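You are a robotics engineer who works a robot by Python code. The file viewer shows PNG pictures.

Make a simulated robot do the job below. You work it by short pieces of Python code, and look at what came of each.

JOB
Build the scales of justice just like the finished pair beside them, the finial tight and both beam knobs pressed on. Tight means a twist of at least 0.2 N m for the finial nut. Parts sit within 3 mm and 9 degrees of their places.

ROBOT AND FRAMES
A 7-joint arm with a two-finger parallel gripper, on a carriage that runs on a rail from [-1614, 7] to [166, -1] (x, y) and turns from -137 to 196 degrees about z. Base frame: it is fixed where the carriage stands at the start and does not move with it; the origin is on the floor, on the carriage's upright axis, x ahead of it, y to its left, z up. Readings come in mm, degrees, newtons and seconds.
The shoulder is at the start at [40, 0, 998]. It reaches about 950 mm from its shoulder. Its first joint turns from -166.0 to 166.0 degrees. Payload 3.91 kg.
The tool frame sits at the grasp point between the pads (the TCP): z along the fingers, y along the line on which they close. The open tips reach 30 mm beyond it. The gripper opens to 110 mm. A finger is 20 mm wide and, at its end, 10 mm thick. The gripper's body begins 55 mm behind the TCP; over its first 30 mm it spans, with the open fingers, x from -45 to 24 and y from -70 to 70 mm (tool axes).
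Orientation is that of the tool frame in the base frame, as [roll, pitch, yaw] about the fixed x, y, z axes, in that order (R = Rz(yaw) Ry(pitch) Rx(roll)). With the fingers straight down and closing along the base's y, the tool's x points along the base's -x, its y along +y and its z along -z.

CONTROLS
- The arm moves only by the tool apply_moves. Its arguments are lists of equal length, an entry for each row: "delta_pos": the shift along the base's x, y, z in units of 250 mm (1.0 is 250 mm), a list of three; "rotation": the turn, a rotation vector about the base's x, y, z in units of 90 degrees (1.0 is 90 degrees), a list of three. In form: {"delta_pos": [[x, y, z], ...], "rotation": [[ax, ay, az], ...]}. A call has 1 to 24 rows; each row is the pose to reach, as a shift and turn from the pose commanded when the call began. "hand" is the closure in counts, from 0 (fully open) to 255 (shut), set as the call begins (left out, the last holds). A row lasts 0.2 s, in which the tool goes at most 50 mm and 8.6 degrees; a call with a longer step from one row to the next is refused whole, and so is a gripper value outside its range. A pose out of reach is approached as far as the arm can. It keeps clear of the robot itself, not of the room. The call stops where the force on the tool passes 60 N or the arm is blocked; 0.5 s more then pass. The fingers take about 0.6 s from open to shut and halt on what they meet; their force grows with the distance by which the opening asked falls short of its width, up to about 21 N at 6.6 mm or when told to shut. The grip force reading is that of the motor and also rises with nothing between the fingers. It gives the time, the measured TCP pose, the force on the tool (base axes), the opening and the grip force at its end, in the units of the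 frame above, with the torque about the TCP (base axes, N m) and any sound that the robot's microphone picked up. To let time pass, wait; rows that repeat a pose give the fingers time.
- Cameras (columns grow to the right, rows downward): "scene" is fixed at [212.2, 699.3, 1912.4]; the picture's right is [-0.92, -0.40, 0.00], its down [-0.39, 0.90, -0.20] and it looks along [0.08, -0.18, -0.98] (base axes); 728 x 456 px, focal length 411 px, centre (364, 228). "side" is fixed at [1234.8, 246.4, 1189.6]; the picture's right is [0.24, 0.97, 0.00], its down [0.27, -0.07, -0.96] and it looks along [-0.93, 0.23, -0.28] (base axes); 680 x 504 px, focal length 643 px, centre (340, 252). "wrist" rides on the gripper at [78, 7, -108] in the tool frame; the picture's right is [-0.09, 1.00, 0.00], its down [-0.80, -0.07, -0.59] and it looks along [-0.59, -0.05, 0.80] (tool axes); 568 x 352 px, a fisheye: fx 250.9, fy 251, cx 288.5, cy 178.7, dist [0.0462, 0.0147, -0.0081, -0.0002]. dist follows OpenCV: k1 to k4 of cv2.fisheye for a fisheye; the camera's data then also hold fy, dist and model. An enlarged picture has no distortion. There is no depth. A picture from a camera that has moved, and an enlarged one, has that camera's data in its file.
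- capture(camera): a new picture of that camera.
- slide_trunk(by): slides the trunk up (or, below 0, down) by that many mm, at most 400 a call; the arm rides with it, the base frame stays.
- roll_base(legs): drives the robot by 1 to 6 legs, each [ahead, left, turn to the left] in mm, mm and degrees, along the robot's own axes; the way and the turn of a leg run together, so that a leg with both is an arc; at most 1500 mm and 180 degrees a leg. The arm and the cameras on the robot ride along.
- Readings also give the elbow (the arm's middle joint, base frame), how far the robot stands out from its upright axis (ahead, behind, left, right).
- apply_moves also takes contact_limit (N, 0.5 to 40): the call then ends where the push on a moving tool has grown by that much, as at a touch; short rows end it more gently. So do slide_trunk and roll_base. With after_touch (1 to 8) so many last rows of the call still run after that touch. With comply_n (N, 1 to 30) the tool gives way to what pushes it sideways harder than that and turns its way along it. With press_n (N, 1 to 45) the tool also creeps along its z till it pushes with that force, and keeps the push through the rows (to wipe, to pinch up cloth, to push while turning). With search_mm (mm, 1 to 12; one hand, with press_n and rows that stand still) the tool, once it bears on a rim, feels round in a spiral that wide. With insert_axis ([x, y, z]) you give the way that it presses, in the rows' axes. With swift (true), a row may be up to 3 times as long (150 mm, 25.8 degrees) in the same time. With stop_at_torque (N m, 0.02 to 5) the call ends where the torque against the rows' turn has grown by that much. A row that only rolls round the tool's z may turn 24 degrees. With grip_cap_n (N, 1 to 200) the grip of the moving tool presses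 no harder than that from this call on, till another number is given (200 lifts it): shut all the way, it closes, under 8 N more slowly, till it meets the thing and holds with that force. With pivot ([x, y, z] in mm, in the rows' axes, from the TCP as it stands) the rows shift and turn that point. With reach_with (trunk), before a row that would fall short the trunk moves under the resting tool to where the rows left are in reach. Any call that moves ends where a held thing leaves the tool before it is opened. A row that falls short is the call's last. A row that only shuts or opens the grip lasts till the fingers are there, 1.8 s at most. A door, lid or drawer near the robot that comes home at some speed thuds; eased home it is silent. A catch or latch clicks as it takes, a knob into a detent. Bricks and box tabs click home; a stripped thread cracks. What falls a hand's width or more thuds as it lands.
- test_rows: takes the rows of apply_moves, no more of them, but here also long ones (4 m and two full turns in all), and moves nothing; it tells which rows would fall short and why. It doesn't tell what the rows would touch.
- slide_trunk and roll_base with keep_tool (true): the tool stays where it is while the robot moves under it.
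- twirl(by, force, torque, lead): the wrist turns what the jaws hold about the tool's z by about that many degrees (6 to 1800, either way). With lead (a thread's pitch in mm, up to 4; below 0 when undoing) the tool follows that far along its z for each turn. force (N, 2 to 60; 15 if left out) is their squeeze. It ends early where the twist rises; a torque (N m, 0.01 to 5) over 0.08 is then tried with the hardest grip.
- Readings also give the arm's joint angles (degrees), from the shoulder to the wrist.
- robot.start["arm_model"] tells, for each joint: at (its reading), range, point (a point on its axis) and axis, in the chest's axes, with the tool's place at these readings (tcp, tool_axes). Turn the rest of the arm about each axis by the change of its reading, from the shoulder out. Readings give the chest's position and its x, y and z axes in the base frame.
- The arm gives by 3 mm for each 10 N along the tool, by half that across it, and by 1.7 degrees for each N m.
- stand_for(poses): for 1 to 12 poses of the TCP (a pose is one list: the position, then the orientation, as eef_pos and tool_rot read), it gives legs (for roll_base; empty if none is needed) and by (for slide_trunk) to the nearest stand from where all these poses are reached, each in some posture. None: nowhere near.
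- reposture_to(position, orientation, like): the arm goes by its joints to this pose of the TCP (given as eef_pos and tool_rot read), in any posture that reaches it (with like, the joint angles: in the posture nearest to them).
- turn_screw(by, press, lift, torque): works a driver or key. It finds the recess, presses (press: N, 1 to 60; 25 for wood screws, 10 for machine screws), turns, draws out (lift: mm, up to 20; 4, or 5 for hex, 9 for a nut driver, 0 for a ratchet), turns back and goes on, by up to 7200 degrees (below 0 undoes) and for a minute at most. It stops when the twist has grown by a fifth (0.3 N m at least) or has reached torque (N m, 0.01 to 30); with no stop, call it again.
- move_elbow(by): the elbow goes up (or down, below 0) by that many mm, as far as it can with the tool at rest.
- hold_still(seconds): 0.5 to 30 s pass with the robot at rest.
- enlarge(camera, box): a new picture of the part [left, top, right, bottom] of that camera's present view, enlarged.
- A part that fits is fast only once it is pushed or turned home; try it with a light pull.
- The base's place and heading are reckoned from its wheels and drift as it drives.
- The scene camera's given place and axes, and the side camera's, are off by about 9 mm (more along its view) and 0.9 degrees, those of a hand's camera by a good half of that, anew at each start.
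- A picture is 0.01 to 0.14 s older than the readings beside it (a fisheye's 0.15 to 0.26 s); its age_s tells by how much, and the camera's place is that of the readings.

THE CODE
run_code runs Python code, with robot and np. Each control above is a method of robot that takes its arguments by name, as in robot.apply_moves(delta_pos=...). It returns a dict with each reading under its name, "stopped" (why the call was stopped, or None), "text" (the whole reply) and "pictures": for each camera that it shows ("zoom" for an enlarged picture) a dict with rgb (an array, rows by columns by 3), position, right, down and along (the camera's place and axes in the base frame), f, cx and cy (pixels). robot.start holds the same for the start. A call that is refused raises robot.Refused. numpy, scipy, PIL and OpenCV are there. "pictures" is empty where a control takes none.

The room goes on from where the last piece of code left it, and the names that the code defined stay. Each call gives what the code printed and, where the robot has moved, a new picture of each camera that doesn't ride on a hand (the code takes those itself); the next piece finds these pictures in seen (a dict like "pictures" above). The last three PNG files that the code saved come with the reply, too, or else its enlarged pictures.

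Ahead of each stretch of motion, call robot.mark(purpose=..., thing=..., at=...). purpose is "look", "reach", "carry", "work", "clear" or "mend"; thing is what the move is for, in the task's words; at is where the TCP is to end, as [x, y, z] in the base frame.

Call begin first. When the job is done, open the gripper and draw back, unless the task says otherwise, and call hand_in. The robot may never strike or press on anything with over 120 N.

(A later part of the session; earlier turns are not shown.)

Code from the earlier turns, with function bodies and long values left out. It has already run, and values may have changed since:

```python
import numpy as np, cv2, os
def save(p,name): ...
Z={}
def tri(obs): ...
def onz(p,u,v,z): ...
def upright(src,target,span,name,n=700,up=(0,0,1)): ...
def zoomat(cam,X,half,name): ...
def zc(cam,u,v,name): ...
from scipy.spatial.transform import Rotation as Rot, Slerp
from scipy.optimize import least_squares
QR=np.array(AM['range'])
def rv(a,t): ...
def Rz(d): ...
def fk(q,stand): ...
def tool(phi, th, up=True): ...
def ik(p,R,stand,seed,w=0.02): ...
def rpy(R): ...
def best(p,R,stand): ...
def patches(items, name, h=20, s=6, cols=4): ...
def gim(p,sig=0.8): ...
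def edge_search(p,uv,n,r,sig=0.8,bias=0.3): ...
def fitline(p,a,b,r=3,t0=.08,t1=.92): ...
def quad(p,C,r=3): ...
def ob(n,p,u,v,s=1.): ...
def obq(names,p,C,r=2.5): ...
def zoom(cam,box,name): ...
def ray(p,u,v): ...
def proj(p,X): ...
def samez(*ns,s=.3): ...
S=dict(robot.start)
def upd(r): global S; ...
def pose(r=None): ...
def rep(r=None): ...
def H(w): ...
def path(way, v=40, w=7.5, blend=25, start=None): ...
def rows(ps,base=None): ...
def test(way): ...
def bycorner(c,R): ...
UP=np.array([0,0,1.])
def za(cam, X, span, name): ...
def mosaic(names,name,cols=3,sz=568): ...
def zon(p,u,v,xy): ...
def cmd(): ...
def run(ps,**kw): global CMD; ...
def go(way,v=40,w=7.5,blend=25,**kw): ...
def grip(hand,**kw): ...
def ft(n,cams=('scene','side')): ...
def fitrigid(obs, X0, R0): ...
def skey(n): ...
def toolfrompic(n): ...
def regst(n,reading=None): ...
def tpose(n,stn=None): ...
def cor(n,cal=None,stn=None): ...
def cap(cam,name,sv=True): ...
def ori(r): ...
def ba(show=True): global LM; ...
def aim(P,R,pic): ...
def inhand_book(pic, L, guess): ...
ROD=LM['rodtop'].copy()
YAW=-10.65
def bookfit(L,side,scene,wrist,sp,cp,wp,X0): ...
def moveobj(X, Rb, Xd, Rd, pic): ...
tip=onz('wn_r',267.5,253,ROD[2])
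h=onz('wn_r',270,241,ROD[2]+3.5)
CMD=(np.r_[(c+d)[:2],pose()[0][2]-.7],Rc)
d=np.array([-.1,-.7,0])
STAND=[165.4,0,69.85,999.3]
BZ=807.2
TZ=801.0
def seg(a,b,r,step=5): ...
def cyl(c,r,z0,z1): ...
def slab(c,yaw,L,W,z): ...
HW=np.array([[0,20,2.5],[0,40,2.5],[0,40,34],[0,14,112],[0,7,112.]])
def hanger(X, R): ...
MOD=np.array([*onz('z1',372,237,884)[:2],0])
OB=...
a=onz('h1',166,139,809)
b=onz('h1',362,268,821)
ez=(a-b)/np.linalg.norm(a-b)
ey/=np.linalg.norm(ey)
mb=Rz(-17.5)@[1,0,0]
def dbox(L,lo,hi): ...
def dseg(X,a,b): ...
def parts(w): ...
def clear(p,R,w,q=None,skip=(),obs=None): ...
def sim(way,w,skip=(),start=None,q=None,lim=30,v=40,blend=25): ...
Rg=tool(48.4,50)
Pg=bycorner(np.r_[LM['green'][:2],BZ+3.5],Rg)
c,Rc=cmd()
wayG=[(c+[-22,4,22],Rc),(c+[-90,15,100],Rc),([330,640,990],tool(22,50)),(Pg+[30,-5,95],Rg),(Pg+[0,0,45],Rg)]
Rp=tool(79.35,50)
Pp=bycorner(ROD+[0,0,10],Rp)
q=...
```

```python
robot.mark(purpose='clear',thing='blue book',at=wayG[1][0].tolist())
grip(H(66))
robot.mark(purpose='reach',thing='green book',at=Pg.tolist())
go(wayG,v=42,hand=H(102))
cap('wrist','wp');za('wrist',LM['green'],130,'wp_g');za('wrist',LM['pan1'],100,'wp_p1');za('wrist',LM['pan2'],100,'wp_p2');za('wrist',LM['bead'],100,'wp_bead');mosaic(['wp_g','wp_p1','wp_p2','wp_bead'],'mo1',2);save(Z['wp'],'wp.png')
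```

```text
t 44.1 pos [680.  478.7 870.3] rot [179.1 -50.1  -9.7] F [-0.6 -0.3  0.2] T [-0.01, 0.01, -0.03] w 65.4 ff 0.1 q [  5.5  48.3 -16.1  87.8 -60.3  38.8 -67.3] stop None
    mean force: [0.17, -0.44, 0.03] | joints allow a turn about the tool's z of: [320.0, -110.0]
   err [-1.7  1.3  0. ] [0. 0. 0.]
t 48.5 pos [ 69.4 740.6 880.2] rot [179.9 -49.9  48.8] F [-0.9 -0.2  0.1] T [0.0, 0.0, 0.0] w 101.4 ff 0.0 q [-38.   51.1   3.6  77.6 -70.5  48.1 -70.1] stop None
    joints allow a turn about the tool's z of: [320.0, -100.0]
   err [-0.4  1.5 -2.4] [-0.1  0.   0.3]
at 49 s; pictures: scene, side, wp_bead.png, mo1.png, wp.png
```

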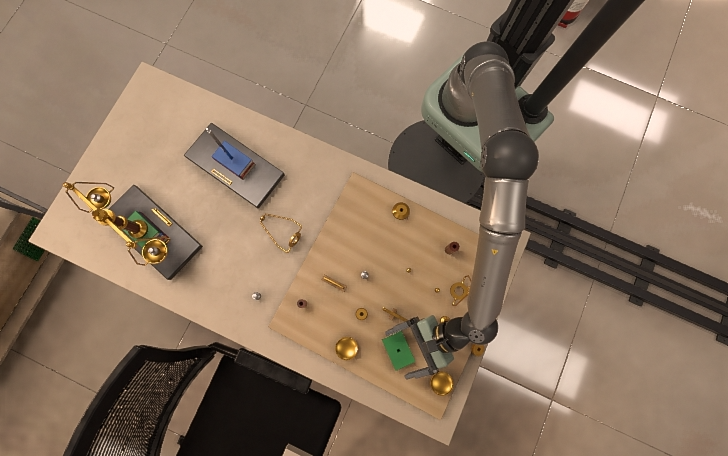

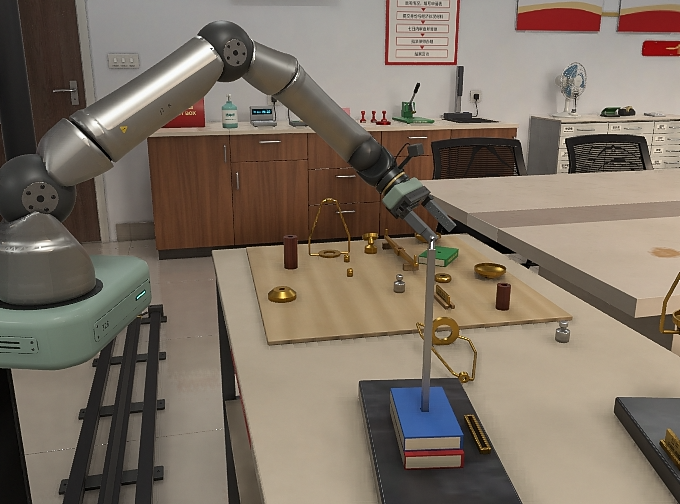

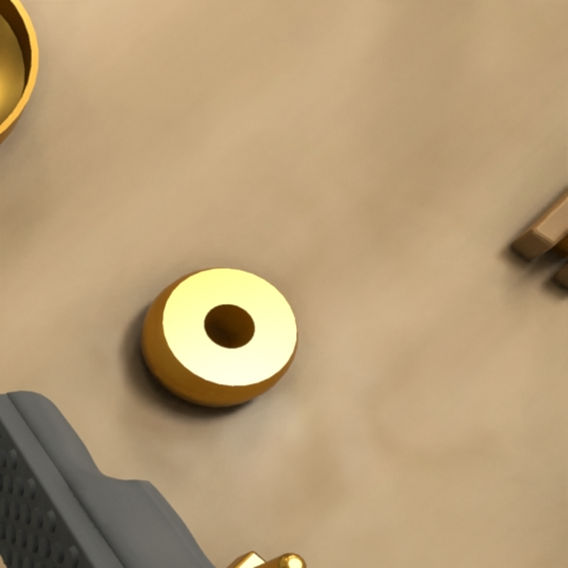

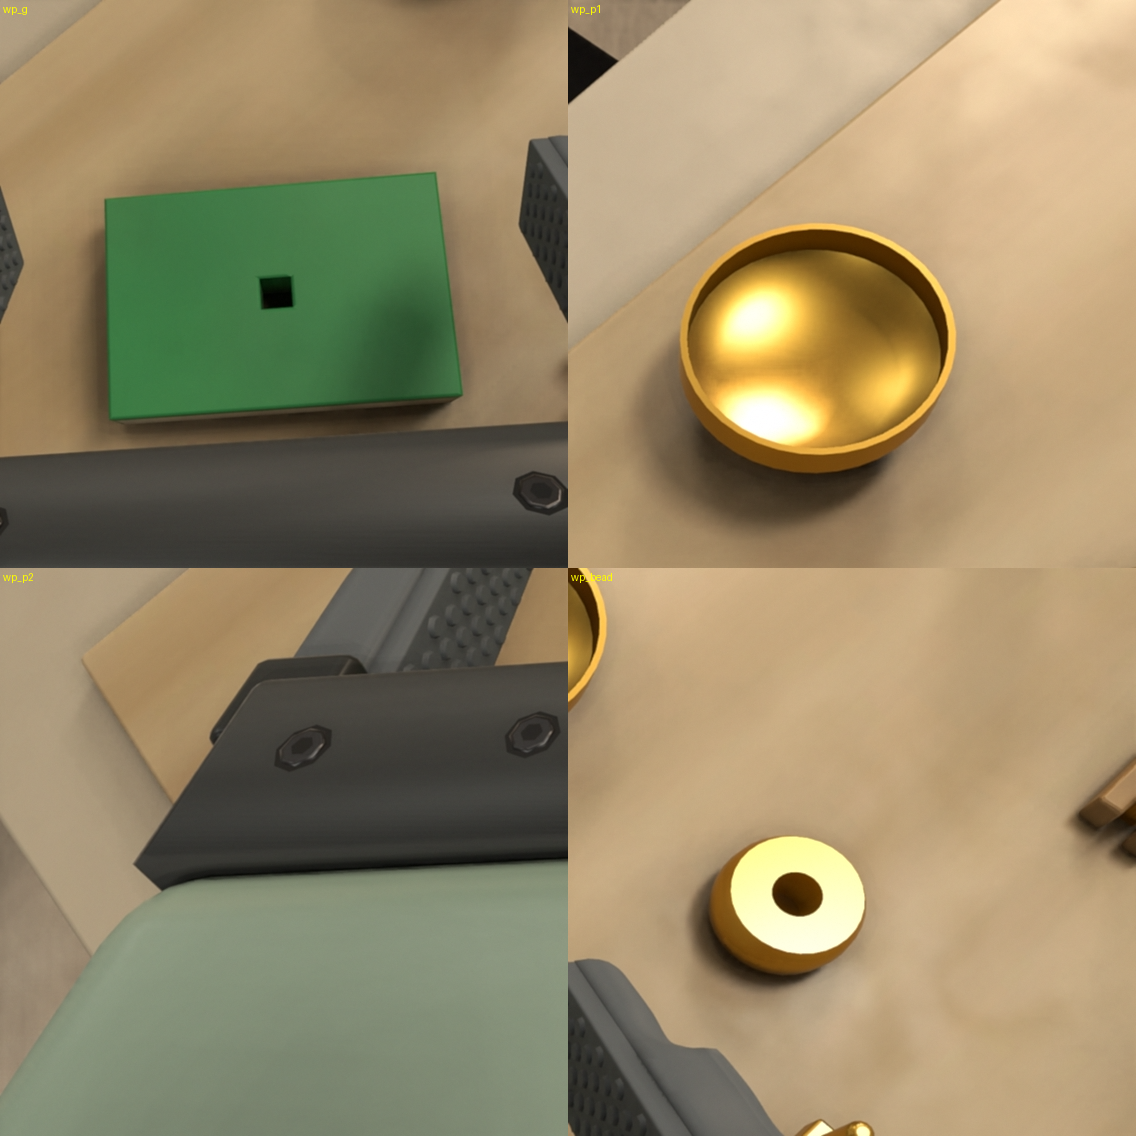

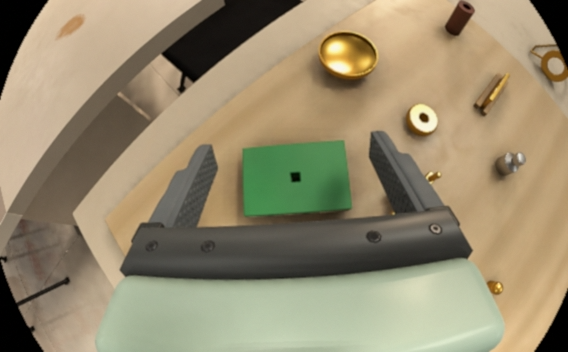

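```python
obq(['g4','g1','g2','g3'],'wp_g',[(105,199),(436,172),(461,395),(110,419)]);ob('green','wp_g',276.5,292.5);ob('bead','wp_bead',229.5,326);ob('pan1','wp_p1',818-568,338.5,2)
za('wrist',[304,663,817],80,'wp_pl');za('wrist',LM['short'],80,'wp_sh');za('wrist',LM['w1'],70,'wp_w1');za('wrist',[470,600,820],110,'wp_h2');mosaic(['wp_pl','wp_sh','wp_w1','wp_h2'],'mo1',2)
ba()
Xg=np.mean([LM[k] for k in('g1','g2','g3','g4')],0);e=LM['g4']-LM['g1']+LM['g3']-LM['g2'];yg=np.degrees(np.arctan2(e[1],e[0]))-90;print(Xg,LM['green'],yg)
Rg=tool(yg,50);Pg=bycorner(np.r_[LM['green'][:2],LM['green'][2]-16+3.3],Rg)
a,B=aim(Pg,Rg,'wp');print(a-cmd()[0])
go([(a+[0,0,22],B),(a,B)],v=20,blend=8)
grip(255)
cap('wrist','wq',False);za('wrist',LM['green'],130,'wq_g');
```

```text
scene [-0.23 -1.9  -3.57 -0.31  0.34 -1.17] +- [2.51 2.18 1.03 0.11 0.13 0.06]
side [ 0.24 -0.29 -0.87 -0.31  0.32  0.12] +- [0.99 1.21 1.23 0.07 0.06 0.09]
wrist [-2.03 -1.96 -4.62 -0.33  0.02  0.23] +- [0.32 0.37 0.57 0.11 0.08 0.08]
pre [-0.31 -0.59  0.07] +- [1.71 1.39 0.2 ]
worst mm [(('rodbase', 'wb_base'), array([1.4, 0.8])), (('w2', 'z2'), array([1.6, 0.1])), (('ftip0', 'g1'), array([-0.8,  1.2])), (('ftip0', 'g2'), array([-1.2, -0.6])), (('r2', 'w3'), array([0.9, 0.9]))] cost 52.8
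[ 80.4 751.1 822.7] [ 80.4 751.2 822.7] 48.73180034109626
[ -1.   -2.1 -44. ]
t 49.8 pos [ 67.5 738.6 837.3] rot [179.9 -49.9  48.8] F [ 0.4  0.  -0.2] T [0.01, -0.01, 0.02] w 101.4 ff 0.0 q [-39.2  54.8   2.   77.9 -72.9  46.1 -65.2] stop None
    joints allow a turn about the tool's z of: [320.0, -110.0]
   err [-1.3  1.6 -1.3] [-0.2 -0.1  0.3]
t 50.7 pos [ 67.7 738.3 837.2] rot [-179.6  -49.9   48.3] F [-0.8 -0.9 -0.2] T [-0.03, -0.02, -0.02] w 83.0 ff 20.9 q [-39.3  54.7   1.7  78.3 -73.3  45.9 -64.5] stop None
    mean force: [0.39, 0.03, 0.41] | joints allow a turn about the tool's z of: [320.0, -110.0]
   err [-1.1  1.3 -1.4] [-0.   0.2  0.2]
at 51 s; pictures: scene, side, wp_h2.png, mo1.png, wq_g.png
```

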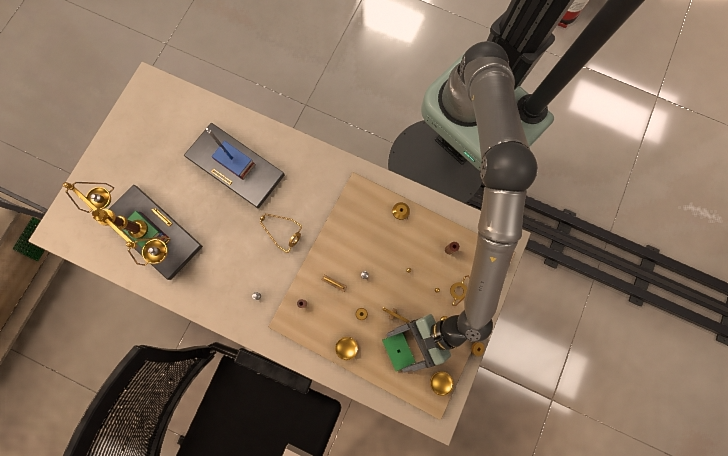

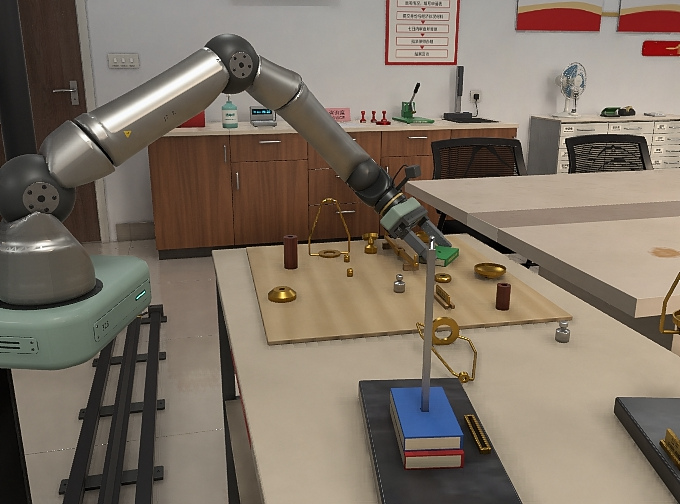

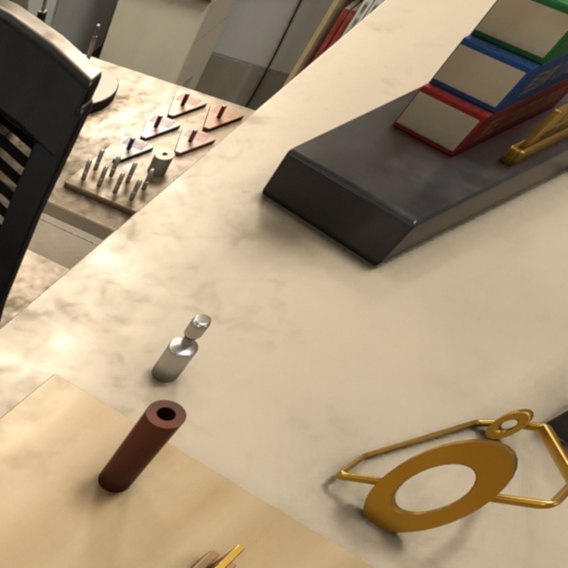

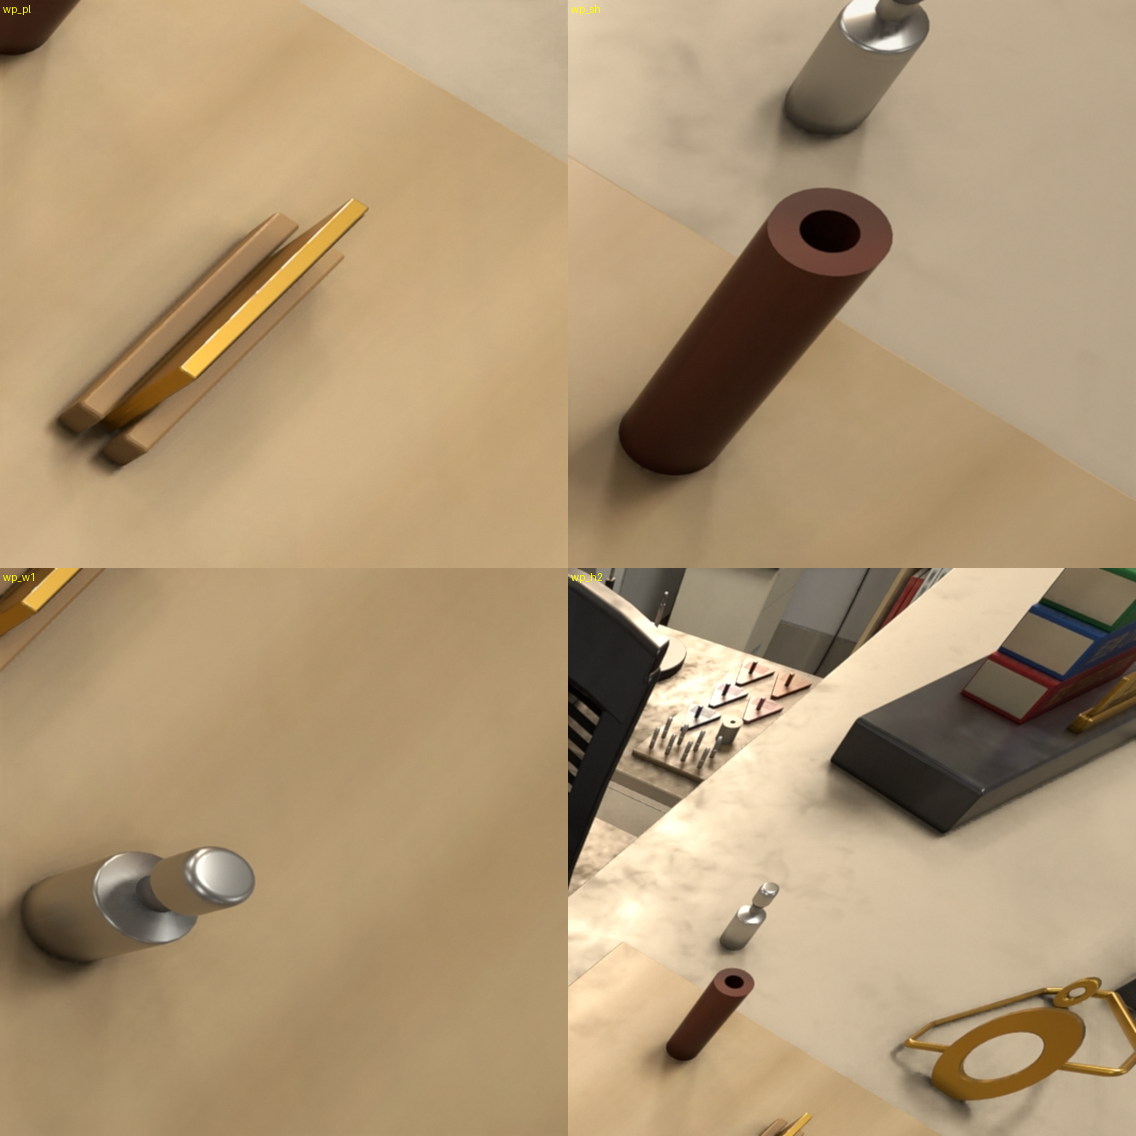

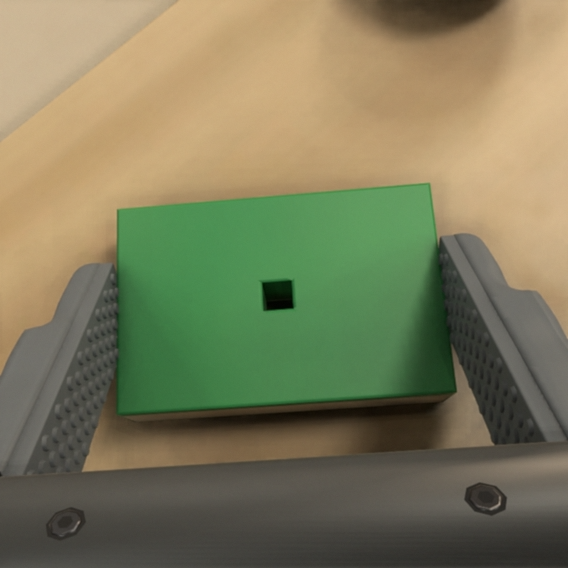

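```python
ob('short','wp_sh',830-568,231);ob('w1','wp_w1',223,876-568,2)
t,R=tpose('wq');Qg=quad('wq_g',[(117,210),(430,183),(455,393),(119,415)]);G=np.array([onz('wq_g',*u,822.8) for u in Qg]);print(G,np.linalg.norm(G[0]-G[1]),np.linalg.norm(G[1]-G[2]))
e=G[0]-G[1]+G[3]-G[2];yg=np.degrees(np.arctan2(e[1],e[0]))-90;ht=R.T@(G.mean(0)-t);print(ht,yg)
ROD=LM['rodtop'].copy()
Rp=Rz(79.35-yg)@R;Pp=ROD+[0,0,16+6]-Rp@ht;print(Pp)
OB.pop('green')
c,Rc=cmd();P1=c+[15,-10,115]
q1,_=ik(P1,Rc,STAND,np.array(S['joint angles']),w=.05)
P2=Pp+[-45,-45,35]
q2,e=ik(P2,Rp,STAND,np.array([30,28,-5,88,-115,-47,-90.]),w=.05);print(q1,q2,e)
for s in np.linspace(0,1,11):
    q=q1+(q2-q1)*s;p,R_,_=fk(q,STAND);cl=clear(p,R_,84,q);k=min(cl,key=lambda k:cl[k][0])
    print(p,round(np.degrees(np.arccos((R_@R.T)[2,2]))),k,round(cl[k][0]))
sim([(Pp,Rp),(Pp-[0,0,188],Rp)],84,start=(P2,Rp),q=q2)
```

```text
[[ 66.8 801.8 822.8]
 [130.6 745.1 822.8]
 [ 93.  702.9 822.8]
 [ 29.9 758.9 822.8]] 85.31504299287812 56.475552779751496
[ 0.2  0.  23.7] 48.386738936538535
[ 694.8  455.5 1072.7]
[-36.2  42.7   5.   81.1 -67.3  50.1 -75.9] [  35.    17.6  -10.6   96.6 -119.6  -49.8  -88.6] 0.008600121179250984
[ 83.8 727.  953.6] 0 beam 90
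[160.5 755.6 979.5] 4 pan1 128
[ 238.2  769.  1005.2] 7 short 139
[ 314.5  767.2 1029.4] 10 short 153
[ 387.   750.7 1050.8] 11 short 185
[ 454.   720.4 1068.7] 11 model 198
[ 513.6  677.4 1082.8] 11 model 162
[ 564.4  623.2 1093.1] 9 rod 124
[ 604.8  559.3 1100. ] 7 rod 82
[ 633.7  487.7 1104.6] 4 rod 44
[ 649.9  410.5 1107.7] 0 rod 65
9 rows; ik err 0.0 margin 45 jump 6 q [  40.5   42.1   -1.4   95.3  -97.2  -38.  -118.7] {'rod': (19.1, 'cam', 8), 'books': (4.7, 'tip+', 8)}
at 51 s; pictures: none, as the robot has not moved
```

```python
def repost(P,R,like):
    global CMD
    upd(robot.reposture_to(position=[float(x) for x in P],orientation=[float(x) for x in rpy(R)],like=[float(x) for x in like]));rep()
    CMD=(np.array(P,float),R) if not S['stopped'] else None
    if CMD: print('   err',pose()[0]-CMD[0],np.degrees(Rot.from_matrix(pose()[1]@CMD[1].T).as_rotvec()))
robot.mark(purpose='carry',thing='green book',at=(Pp-[0,0,188]).tolist())
go([(c+[0,0,40],Rc),(P1,Rc)],v=40)
P2=Pp+[-25,-12,32];q2,e=ik(P2,Rp,STAND,q2,w=.05)
repost(P2,Rp,q2)
if not S['stopped'] and abs(S['joint angles'][6]-q2[6])<40:
    go([(Pp+[0,0,14],Rp),(Pp,Rp)],v=20,blend=8)
    cap('wrist','wr',False);za('wrist',ROD+[0,0,20],120,'wr_r');za('side',ROD+[0,0,10],110,'sr_r');za('scene',ROD+[0,0,15],200,'cr_r');
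```

```text
t 52.2 pos [ 85.3 729.1 951.6] rot [-179.5  -49.9   48.3] F [0.4 0.9 0.3] T [-0.01, -0.03, 0.02] w 83.0 ff 21.0 q [-36.3  42.8   4.6  81.  -67.2  49.6 -76.1] stop None
    joints allow a turn about the tool's z of: [320.0, -100.0]
   err [ 1.5  2.1 -2. ] [0.  0.2 0.2]
Traceback (most recent call last):
  File "code48", line 10, in <module>
    repost(P2,Rp,q2)
    ~~~~~~^^^^^^^^^^
  File "code48", line 4, in repost
    upd(robot.reposture_to(position=[float(x) for x in P],orientation=[float(x) for x in rpy(R)],like=[float(x) for x in like]));rep()
        ~~~~~~~~~~~~~~~~~~^^^^^^^^^^^^^^^^^^^^^^^^^^^^^^^^^^^^^^^^^^^^^^^^^^^^^^^^^^^^^^^^^^^^^^^^^^^^^^^^^^^^^^^^^^^^^^^^^^^^^
Refused: it found no way there; nothing moved
at 52 s; pictures: scene, side
```

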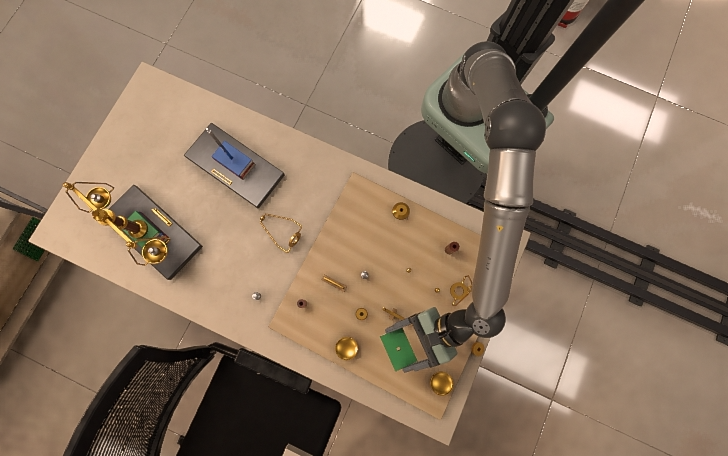

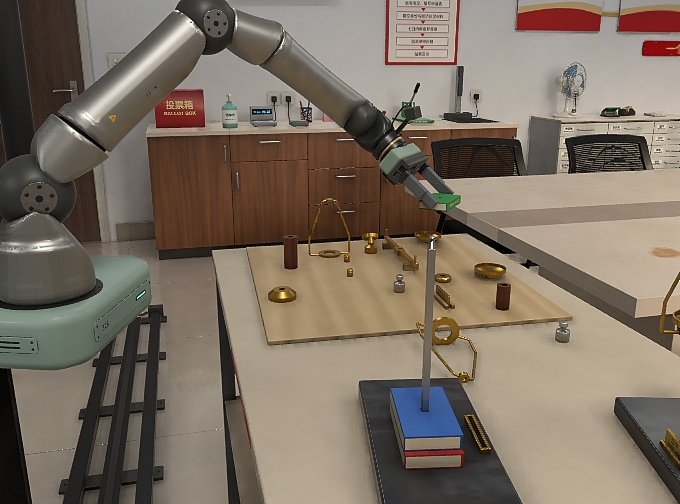

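```python
def jway(qa,qb,Pb,Rb_,n=10):
    # waypoints along a straight joint path, blended so that they start at the commanded pose and end at (Pb,Rb_)
    c,Rc=cmd();pa,Ra,_=fk(qa,STAND);pb,Rb2,_=fk(qb,STAND);out=[]
    ea=Rot.from_matrix(Rc@Ra.T).as_rotvec();eb=Rot.from_matrix(Rb_@Rb2.T).as_rotvec()
    for s in np.linspace(0,1,n+1)[1:]:
        p,R_,_=fk(qa+(qb-qa)*s,STAND);out.append((p+(1-s)*(c-pa)+s*(Pb-pb),Rot.from_rotvec((1-s)*ea+s*eb).as_matrix()@R_))
    return out
way=jway(np.array(S['joint angles']),q2,P2,Rp)+[(Pp+[0,0,14],Rp),(Pp,Rp)]
q=sim(way,84,v=42,blend=15)
ps=path(way,v=42,blend=15,start=cmd());print(len(ps))
print(robot.test_rows(**rows(ps[:22]+[(Pp,Rp),(Pp-[0,0,188],Rp)],cmd()))['text'])
```

```text
22 rows; ik err 0.1 margin 50 jump 6 q [  26.    29.3  -22.1   86.5 -111.8  -52.7  -90.4] {}
22
every row is in reach
at 52 s; pictures: scene, side
```

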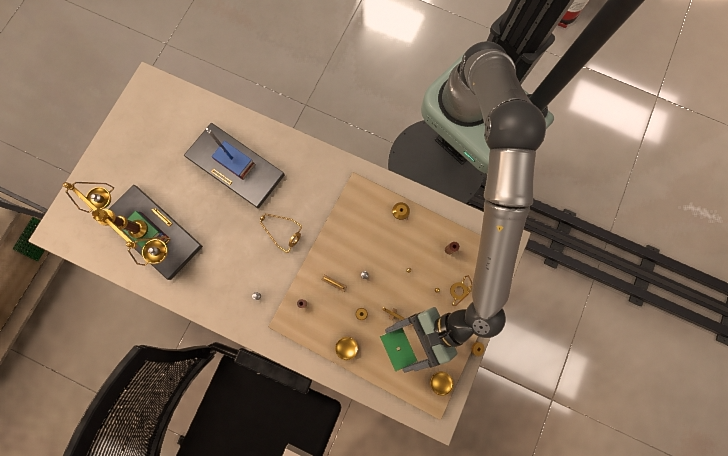

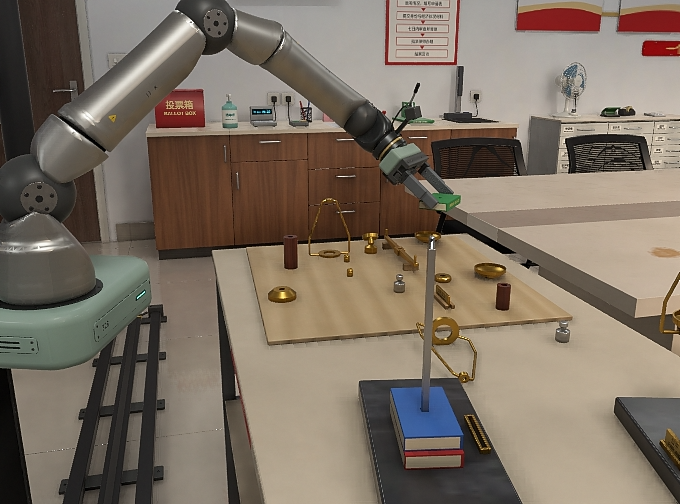

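```python
Pc=Pp-[0,1.5,-1]
way=jway(np.array(S['joint angles']),q2,P2,Rp)+[(Pc+[0,0,14],Rp),(Pc,Rp)]
go(way,v=42,blend=15)
cap('wrist','wr',False);za('wrist',ROD+[0,0,20],120,'wr_r');za('side',ROD+[0,0,10],110,'sr_r');za('scene',ROD+[0,0,15],200,'cr_r');
```

```text
t 57.2 pos [ 651.7  495.1 1102.9] rot [-179.8  -52.8   77.8] F [ 0.2 -0.3 -0.2] T [-0.03, 0.02, 0.0] w 83.0 ff 20.6 q [  75.6   87.2  120.9   90.1  -93.5   68.6 -172.4] stop None
    out of reach, approached as far as the arm can: row 19 (row 19: joint 7 at its end (1 is at the shoulder); short by 9.0 mm and 1.0 degrees) | joints allow a turn about the tool's z of: [350.0, 0.0]
at 57 s; pictures: scene, side, wr_r.png, sr_r.png, cr_r.png
```

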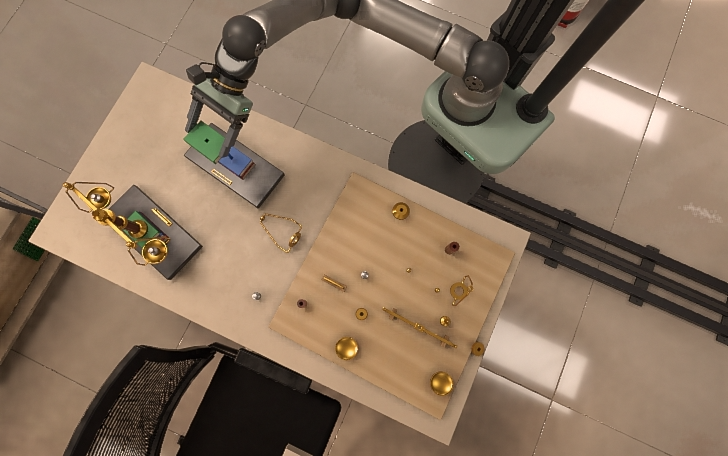

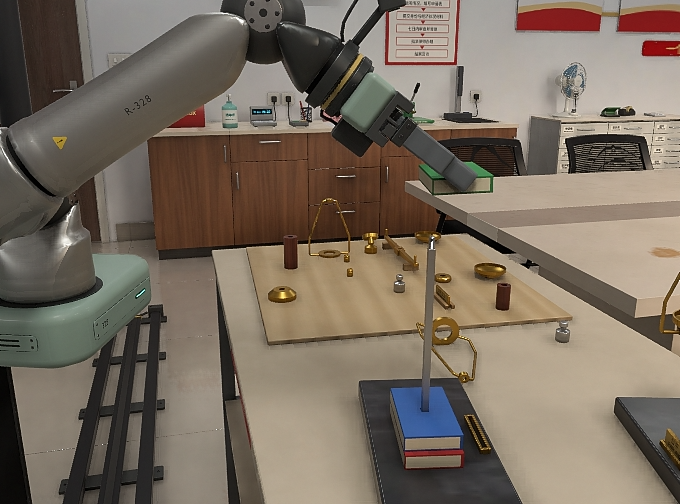

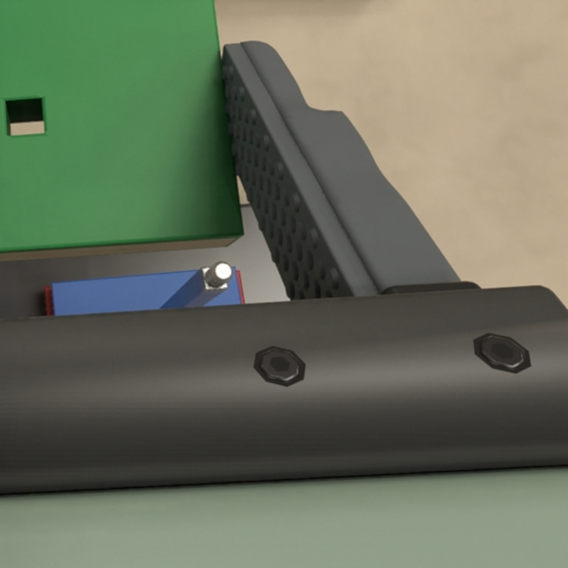

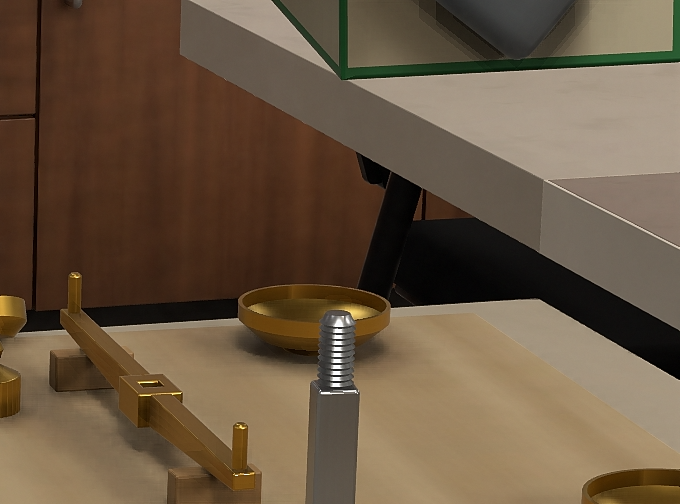

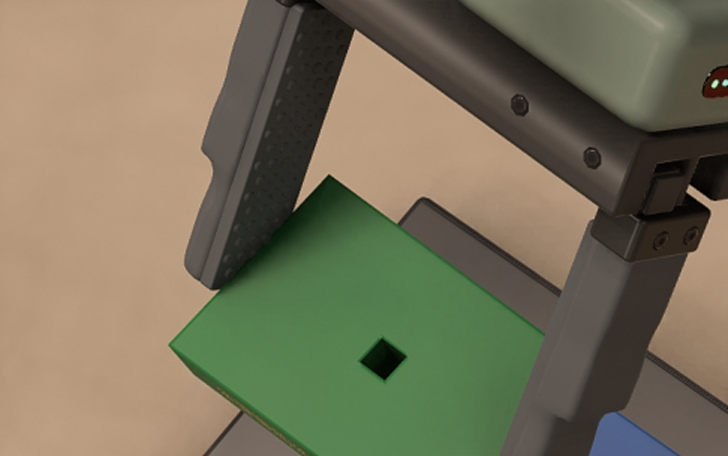

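```python
print(S['elbow'],S['chest position'])
qa=np.array(S['joint angles']);Rhold=R
def jsim(qa,qb,w=84,n=13):
    R0_=fk(qa,STAND)[1]
    for s in np.linspace(0,1,n):
        q=qa+(qb-qa)*s;p,R_,J=fk(q,STAND);cl=clear(p,R_,w,q);k=min(cl,key=lambda k:cl[k][0])
        print(p,round(np.degrees(np.arccos(min(1,(R_@R0_.T)[2,2])))),k,round(cl[k][0]),J[3])
for seed in([35,20,-10,92,-117,-50,-90.],[55,30,40,92,-140,-40,-100.]):
    P3=np.array([640,440,1150.]);q3,e=ik(P3,Rp,STAND,np.array(seed),w=.05);print(q3,e);jsim(qa,q3)
```

```text
[561.1, 28.3, 1039.4] [164.4, -1.2, 1001.6]
[  31.    16.7  -11.4   90.9 -124.5  -50.8  -79. ] 0.024017277077701356
[ 651.8  496.  1099.4] 0 rod 43 [ 559.1   32.  1037.2]
[ 626.8  555.8 1072.6] 2 rod 52 [ 553.9   59.9 1069.3]
[ 605.   600.8 1043.4] 5 rod 65 [ 544.3   85.7 1100.3]
[ 589.   631.6 1015.2] 8 rod 83 [ 530.7  108.7 1130.4]
[579.9 649.5 991.4] 10 rod 96 [ 513.6  128.5 1159.8]
[578.2 655.6 974.8] 12 model 96 [ 493.3  144.4 1188.4]
[583.3 651.4 967.8] 12 rod 92 [ 470.3  156.2 1216.2]
[593.7 637.7 972.1] 12 rod 74 [ 444.8  163.4 1243.1]
[607.3 615.2 988.3] 11 rod 48 [ 417.4  165.8 1268.8]
[ 621.3  584.2 1016.3] 10 rod 30 [ 388.3  163.  1293.1]
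[ 633.2  544.8 1054.4] 7 rod 36 [ 358.2  154.9 1315.6]
[ 640.1  496.7 1100.2] 4 rod 48 [ 327.5  141.4 1335.5]
[ 640.  440. 1150.] 3 rod 86 [ 296.8  122.6 1352.5]
[  61.9   18.1   27.8   90.9 -139.6  -43.6  -70.2] 0.04427627386270062
[ 651.8  496.  1099.4] 0 rod 43 [ 559.1   32.  1037.2]
[ 649.1  532.5 1101.1] 4 rod 65 [ 554.3   42.3 1070.5]
[ 646.2  562.2 1102.1] 8 rod 74 [ 546.5   51.9 1102.9]
[ 642.9  585.3 1102.8] 13 rod 78 [ 535.6   60.6 1134.4]
[ 639.4  601.5 1103.1] 17 rod 84 [ 522.    68.3 1164.7]
[ 636.2  610.5 1103.1] 20 rod 87 [ 505.7   74.7 1193.9]
[ 633.8  611.8 1103.1] 21 rod 87 [ 486.8   79.8 1221.7]
[ 632.6  605.  1103.5] 21 rod 85 [ 465.4   83.4 1247.9]
[ 633.2  589.6 1105.3] 19 rod 80 [ 441.6   85.4 1272.6]
[ 635.3  565.2 1109.7] 16 rod 73 [ 415.6   85.7 1295.3]
[ 638.2  532.  1118. ] 11 rod 81 [ 387.4   84.2 1316. ]
[ 640.4  490.  1131.3] 5 rod 74 [ 357.2   80.8 1334.3]
[ 640.  440. 1150.] 3 rod 86 [ 325.3   75.6 1350.1]
at 57 s; pictures: none, as the robot has not moved
```

```python
robot.mark(purpose='mend',thing='green book',at=P3.tolist())
try: repost(P3,Rp,q3)
except robot.Refused as e: print('refused',e)
```

```text
refused it found no way there; nothing moved
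at 57 s; pictures: scene, side
```

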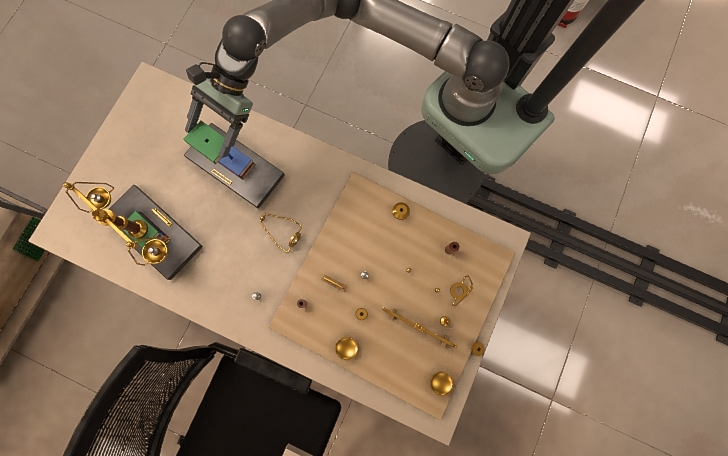

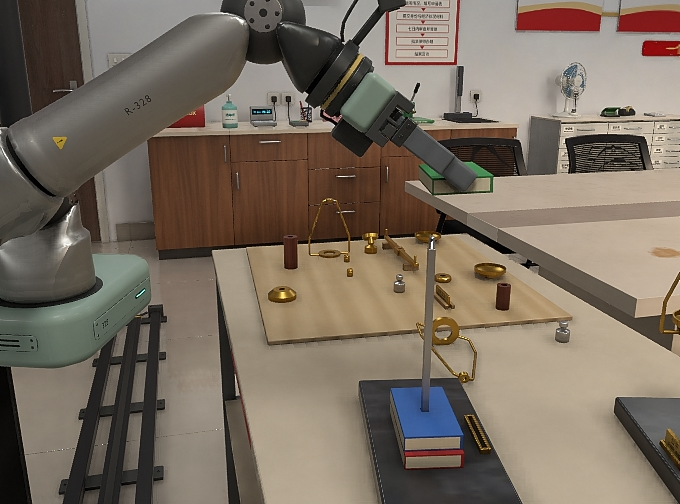

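```python
def ikfix(p,R,seed,j,val):
    idx=[i for i in range(7) if i!=j]
    def f(x):
        q=np.insert(x,j,val);a,B,_=fk(q,STAND);return np.r_[a-p,200*Rot.from_matrix(B@R.T).as_rotvec()]
    s=least_squares(f,np.array(seed)[idx]);return np.insert(s.x,j,val),np.linalg.norm(s.fun)
for dz in(0,-90,-188):
    q=qa.copy()
    for j7 in(-172,-166,-160,-154,-148):
        q,e=ikfix(Pp+[0,0,dz],Rp,q,6,j7);print(dz,q,round(e,1),fk(q,STAND)[2][3])
CMD=None
test([(Pp+[0,0,25],Rp),(Pp,Rp),(Pp-[0,0,90],Rp),(Pp-[0,0,188],Rp)])
```

```text
0 [  82.6   85.   114.7   91.5  -90.    64.  -172. ] 23.3 [ 554.6  -12.3 1048.2]
0 [  85.    80.7  109.9   94.3  -90.    58.1 -166. ] 35.7 [ 548.5  -25.3 1073.3]
0 [  87.3   75.2  104.2   97.2  -90.    50.5 -160. ] 47.0 [ 538.3  -37.  1105.6]
0 [  89.5   67.9   97.3  100.   -90.    40.5 -154. ] 56.6 [ 521.7  -44.6 1146.8]
0 [  90.7   58.3   88.2  102.4  -90.    27.4 -148. ] 64.0 [ 495.5  -42.5 1197.7]
-90 [  86.9   84.8  101.4   96.7  -90.    50.4 -172. ] 19.5 [ 551.2  -38.  1041. ]
-90 [  88.3   78.7   95.5   99.1  -90.    43.  -166. ] 29.4 [ 544.   -44.1 1077.5]
-90 [  88.9   71.2   88.5  101.3  -90.    33.7 -160. ] 37.6 [ 531.8  -44.5 1120.7]
-90 [  88.4   62.4   79.9  103.   -90.    22.5 -154. ] 43.7 [ 513.3  -35.3 1169.4]
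-90 [  85.5   52.7   68.8  104.2  -90.     9.3 -148. ] 47.2 [ 487.7  -12.3 1218.8]
-188 [  87.8   82.    84.8   98.7  -90.    33.5 -172. ] 15.4 [ 549.3  -42.7 1048.7]
-188 [  86.9   74.8   77.9  100.3  -90.    25.1 -166. ] 21.8 [ 542.7  -35.4 1090.9]
-188 [  84.8   67.1   69.7  101.4  -90.    15.5 -160. ] 26.3 [ 531.6  -19.6 1134.9]
-188 [  80.8   59.3   59.8  102.1  -90.     5.1 -154. ] 28.5 [ 515.8    5.7 1176.8]
-188 [  74.6   52.2   48.1  102.   -90.    -5.7 -148. ] 28.5 [ 496.3   39.7 1212.1]
would fall short: row 1, 2, 3, 4 (row 1: joint 7 at its end (1 is at the shoulder); short by 57.0 mm and 4.0 degrees; another posture of the arm reaches the last pose; with reach_with the robot looks for a place from which the rows are in reach)
at 57 s; pictures: scene, side
```

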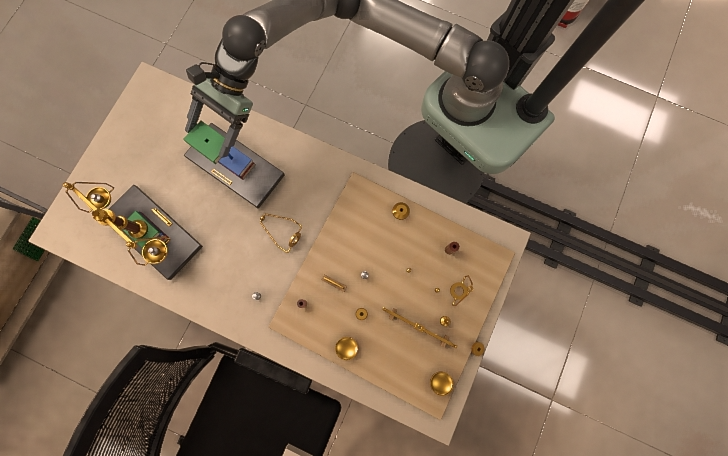

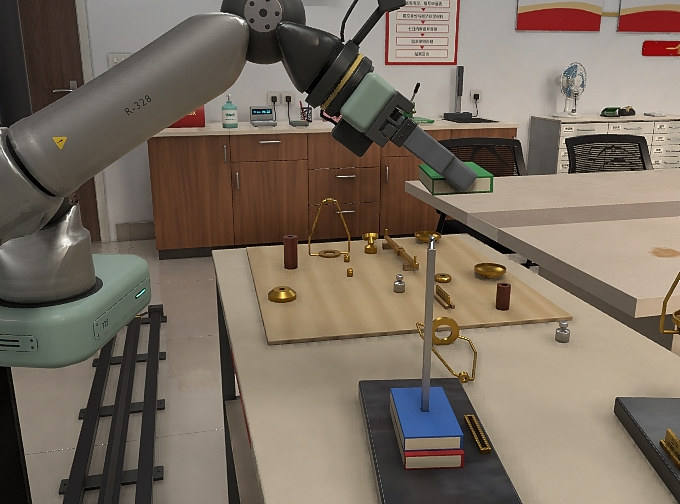

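```python
def jcheck(qa,qb,w=84):
    R0_=fk(qa,STAND)[1];pa=fk(qa,STAND)[0];pb=fk(qb,STAND)[0];o=[]
    for s in np.linspace(0,1,13):
        q=qa+(qb-qa)*s;p,R_,J=fk(q,STAND);cl=clear(p,R_,w,q)
        o.append((dseg(p[None],pa,pb)[0],min(pa[2],pb[2])-p[2],np.degrees(np.arccos(min(1,(R_@R0_.T)[2,2]))),-min(v[0] for v in cl.values())))
    return np.max(o,0)
done=False
for P3,seed in [([660,440,1200],[65,22,35,85,-140,-44,-75.]),([620,480,1200],[65,22,40,85,-140,-35,-80.]),([640,440,1170],[75,30,55,90,-145,-35,-85.])]:
    P3=np.array(P3,float);q3,e=ik(P3,Rp,STAND,np.array(seed),w=.05);ck=jcheck(qa,q3);print(q3,round(e,2),ck)
    if ck[1]<30 and ck[3]<-35:
        try: robot.mark(purpose='mend',thing='green book',at=P3.tolist());repost(P3,Rp,q3);done=True;break
        except robot.Refused as e: print('refused',e)
```

```text
[  63.1   20.2   29.9   80.4 -146.7  -50.1  -61.9] 0.03 [121.6   0.   26.  -42.9]
refused it found no way there; nothing moved
[  59.7   18.3   32.6   83.3 -149.4  -45.3  -56.3] 0.05 [136.1   0.   25.7 -42.9]
refused it found no way there; nothing moved
[  74.1   20.4   44.7   88.4 -150.8  -42.9  -61.3] 0.05 [116.    0.   28.2 -42.9]
refused it found no way there; nothing moved
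at 57 s; pictures: scene, side
```

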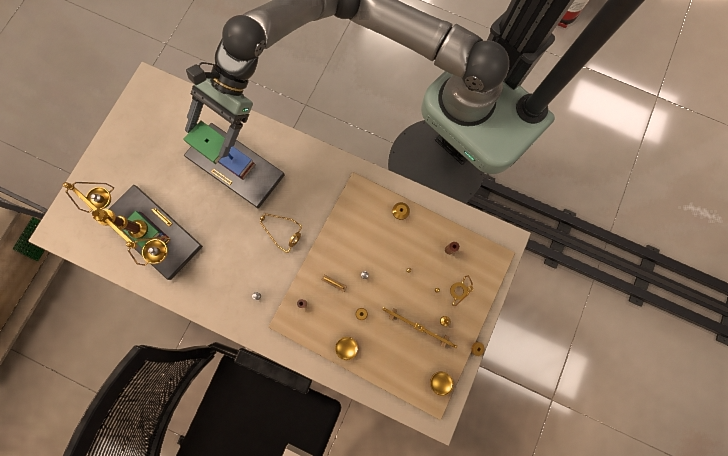

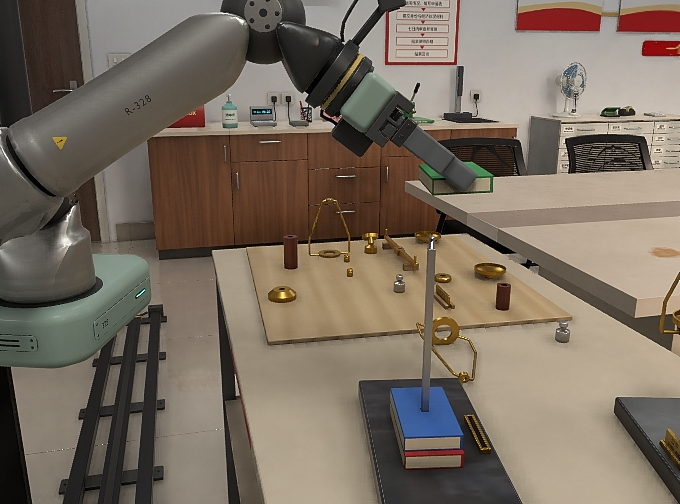

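```python
Dk=Rp@tool(79.35,50).T
for P_,phi,th in [([640,480,1130],25,55),([640,480,1130],25,65),([640,480,1130],35,65),([620,480,1120],40,60)]:
    R_=tool(phi,th);print(P_,phi,th)
    q=sim([(np.array(P_,float),R_)],84,start=pose())
    for j3 in(90,60,30,0):
        q,e=ikfix(np.array(P_,float),R_,q,2,j3);print('   ',q,round(e,1),fk(q,STAND)[2][3])
```

```text
[640, 480, 1130] 25 55
9 rows; ik err 0.0 margin 3 jump 10 q [  70.2   72.2  110.9   98.  -122.1   91.3 -110.1] {}
    [  75.4   47.5   90.    98.  -101.9   66.8 -100.2] 0.0 [ 461.8   48.1 1255.9]
    [ 65.3  25.1  60.   98.  -82.1  42.5 -99.1] 0.0 [ 354.3   84.2 1335.4]
    [  44.    17.3   30.    97.9  -68.8   31.5 -103.9] 0.0 [ 300.7  117.4 1352.4]
    [  19.6   15.4    0.    97.9  -56.3   24.9 -111.1] 0.0 [ 267.   143.3 1355.6]
[640, 480, 1130] 25 65
9 rows; ik err 0.0 margin 3 jump 10 q [  71.    76.1  111.1  104.1 -134.9   91.  -107.5] {}
    [  76.7   48.6   90.   104.1 -116.2   67.   -90.3] 0.0 [ 466.9   41.1 1250.4]
    [  65.9   24.5   60.   104.1 -102.9   42.2  -79.6] 0.0 [ 351.2   82.2 1337.3]
    [ 43.7  16.6  30.  104.1 -97.2  30.9 -76.3] 0.0 [ 296.5  116.1 1354.1]
    [ 18.6  14.7   0.  104.1 -93.1  23.6 -74.8] 0.0 [ 262.7  141.4 1357.2]
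[640, 480, 1130] 35 65
8 rows; ik err 0.0 margin 3 jump 10 q [  74.4   79.3  114.2  106.2 -132.3   83.  -115.5] {}
    [  82.2   46.6   90.   106.2 -114.6   53.3  -94.8] 0.0 [ 456.8   15.5 1260.6]
    [  70.9   22.4   60.   106.2 -106.7   28.7  -80.8] 0.0 [ 341.9   67.4 1343.5]
    [  48.    15.    30.   106.2 -106.1   18.3  -73.2] 0.0 [ 292.6  103.3 1358. ]
    [  22.4   13.3    0.   106.2 -108.8   11.9  -65.5] 0.0 [ 263.1  128.8 1360.5]
[620, 480, 1120] 40 60
7 rows; ik err 0.0 margin 3 jump 11 q [  75.3   78.9  115.1  107.2 -124.9   81.9 -118.7] {}
    [  84.    43.9   90.   107.2 -105.6   47.7 -101.2] 0.0 [ 444.1    9.7 1273. ]
    [ 72.2  20.2  60.  107.2 -93.8  22.3 -93.7] 0.0 [ 329.2   64.3 1349.5]
    [ 48.7  13.3  30.  107.1 -87.3  12.3 -93.4] 0.0 [ 283.8   98.2 1361.5]
    [ 22.7  11.8   0.  107.1 -78.4   6.3 -98.1] 0.0 [ 257.2  121.5 1363.6]
at 57 s; pictures: none, as the robot has not moved
```

```python
robot.mark(purpose='mend',thing='green book',at=[620,480,1120])
go([(np.array([620,480,1120.]),tool(40,60))])
upd(robot.move_elbow(by=1352-S['elbow'][2]));rep();print(S['elbow'])
```

```text
t 59.3 pos [ 620.9  480.9 1119. ] rot [179.7 -59.8  40.1] F [ 0.4 -0.9  0.1] T [-0.04, -0.02, -0.04] w 83.0 ff 21.1 q [  76.1   76.8  113.3  106.8 -123.5   80.  -117.5] stop None
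    joints allow a turn about the tool's z of: [320.0, -70.0]
   err [ 0.9  0.9 -1. ] [-0.2  0.1 -0.2]
t 61.6 pos [ 621.4  480.8 1118.7] rot [179.9 -59.8  40. ] F [0.4 0.3 0.3] T [-0.01, 0.0, 0.02] w 83.0 ff 21.5 q [ 74.4  22.4  63.9 106.7 -94.5  24.8 -94.8] stop None
[341.8, 57.7, 1345.1]
at 62 s; pictures: scene, side
```

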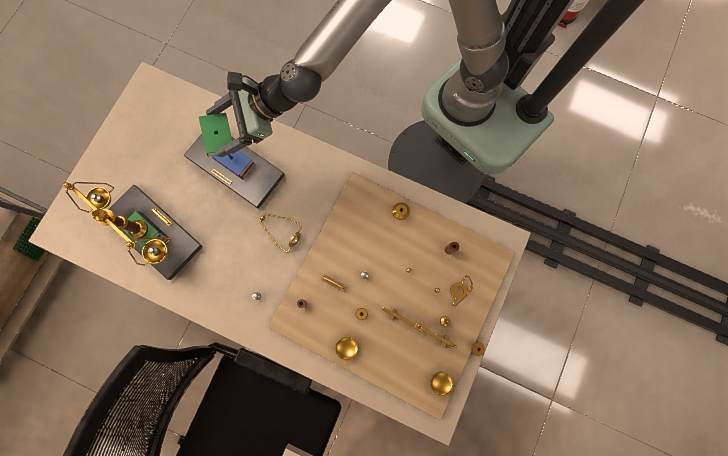

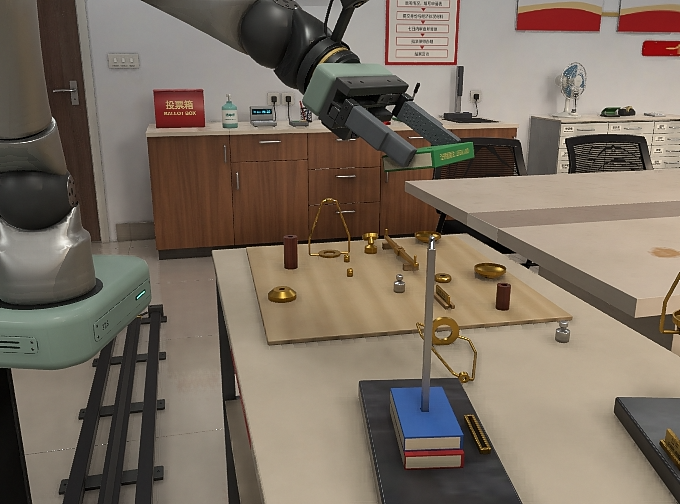

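```python
qa=np.array(S['joint angles']);P3=np.array([675,450,1125.])
for j3 in(64,45,25,5):
    q,e=ikfix(P3,Rp,[60,20,j3,92,-130,-40,-80.],2,j3);print(q,round(e,1),jcheck(qa,q))
q3,e=ikfix(P3,Rp,[60,20,25,92,-130,-40,-80.],2,15)
try:
    repost(P3,Rp,q3)
except robot.Refused as e: print('refused',e)
```

```text
[  82.6   35.9   64.    86.  -177.9  -36.8  -46.2] 0.0 [ 69.7   0.   11.2 -62.2]
[  72.5   28.4   45.    86.  -155.7  -39.   -61.7] 0.0 [ 60.4   0.    9.8 -62.2]
[  59.2   24.2   25.    86.  -140.6  -43.   -71.4] 0.0 [ 50.5   0.    9.8 -62.2]
[  44.7   22.7    5.    86.  -129.7  -47.4  -77.7] 0.0 [ 43.9   0.    9.8 -60.5]
refused it found no way there; nothing moved
at 62 s; pictures: scene, side
```

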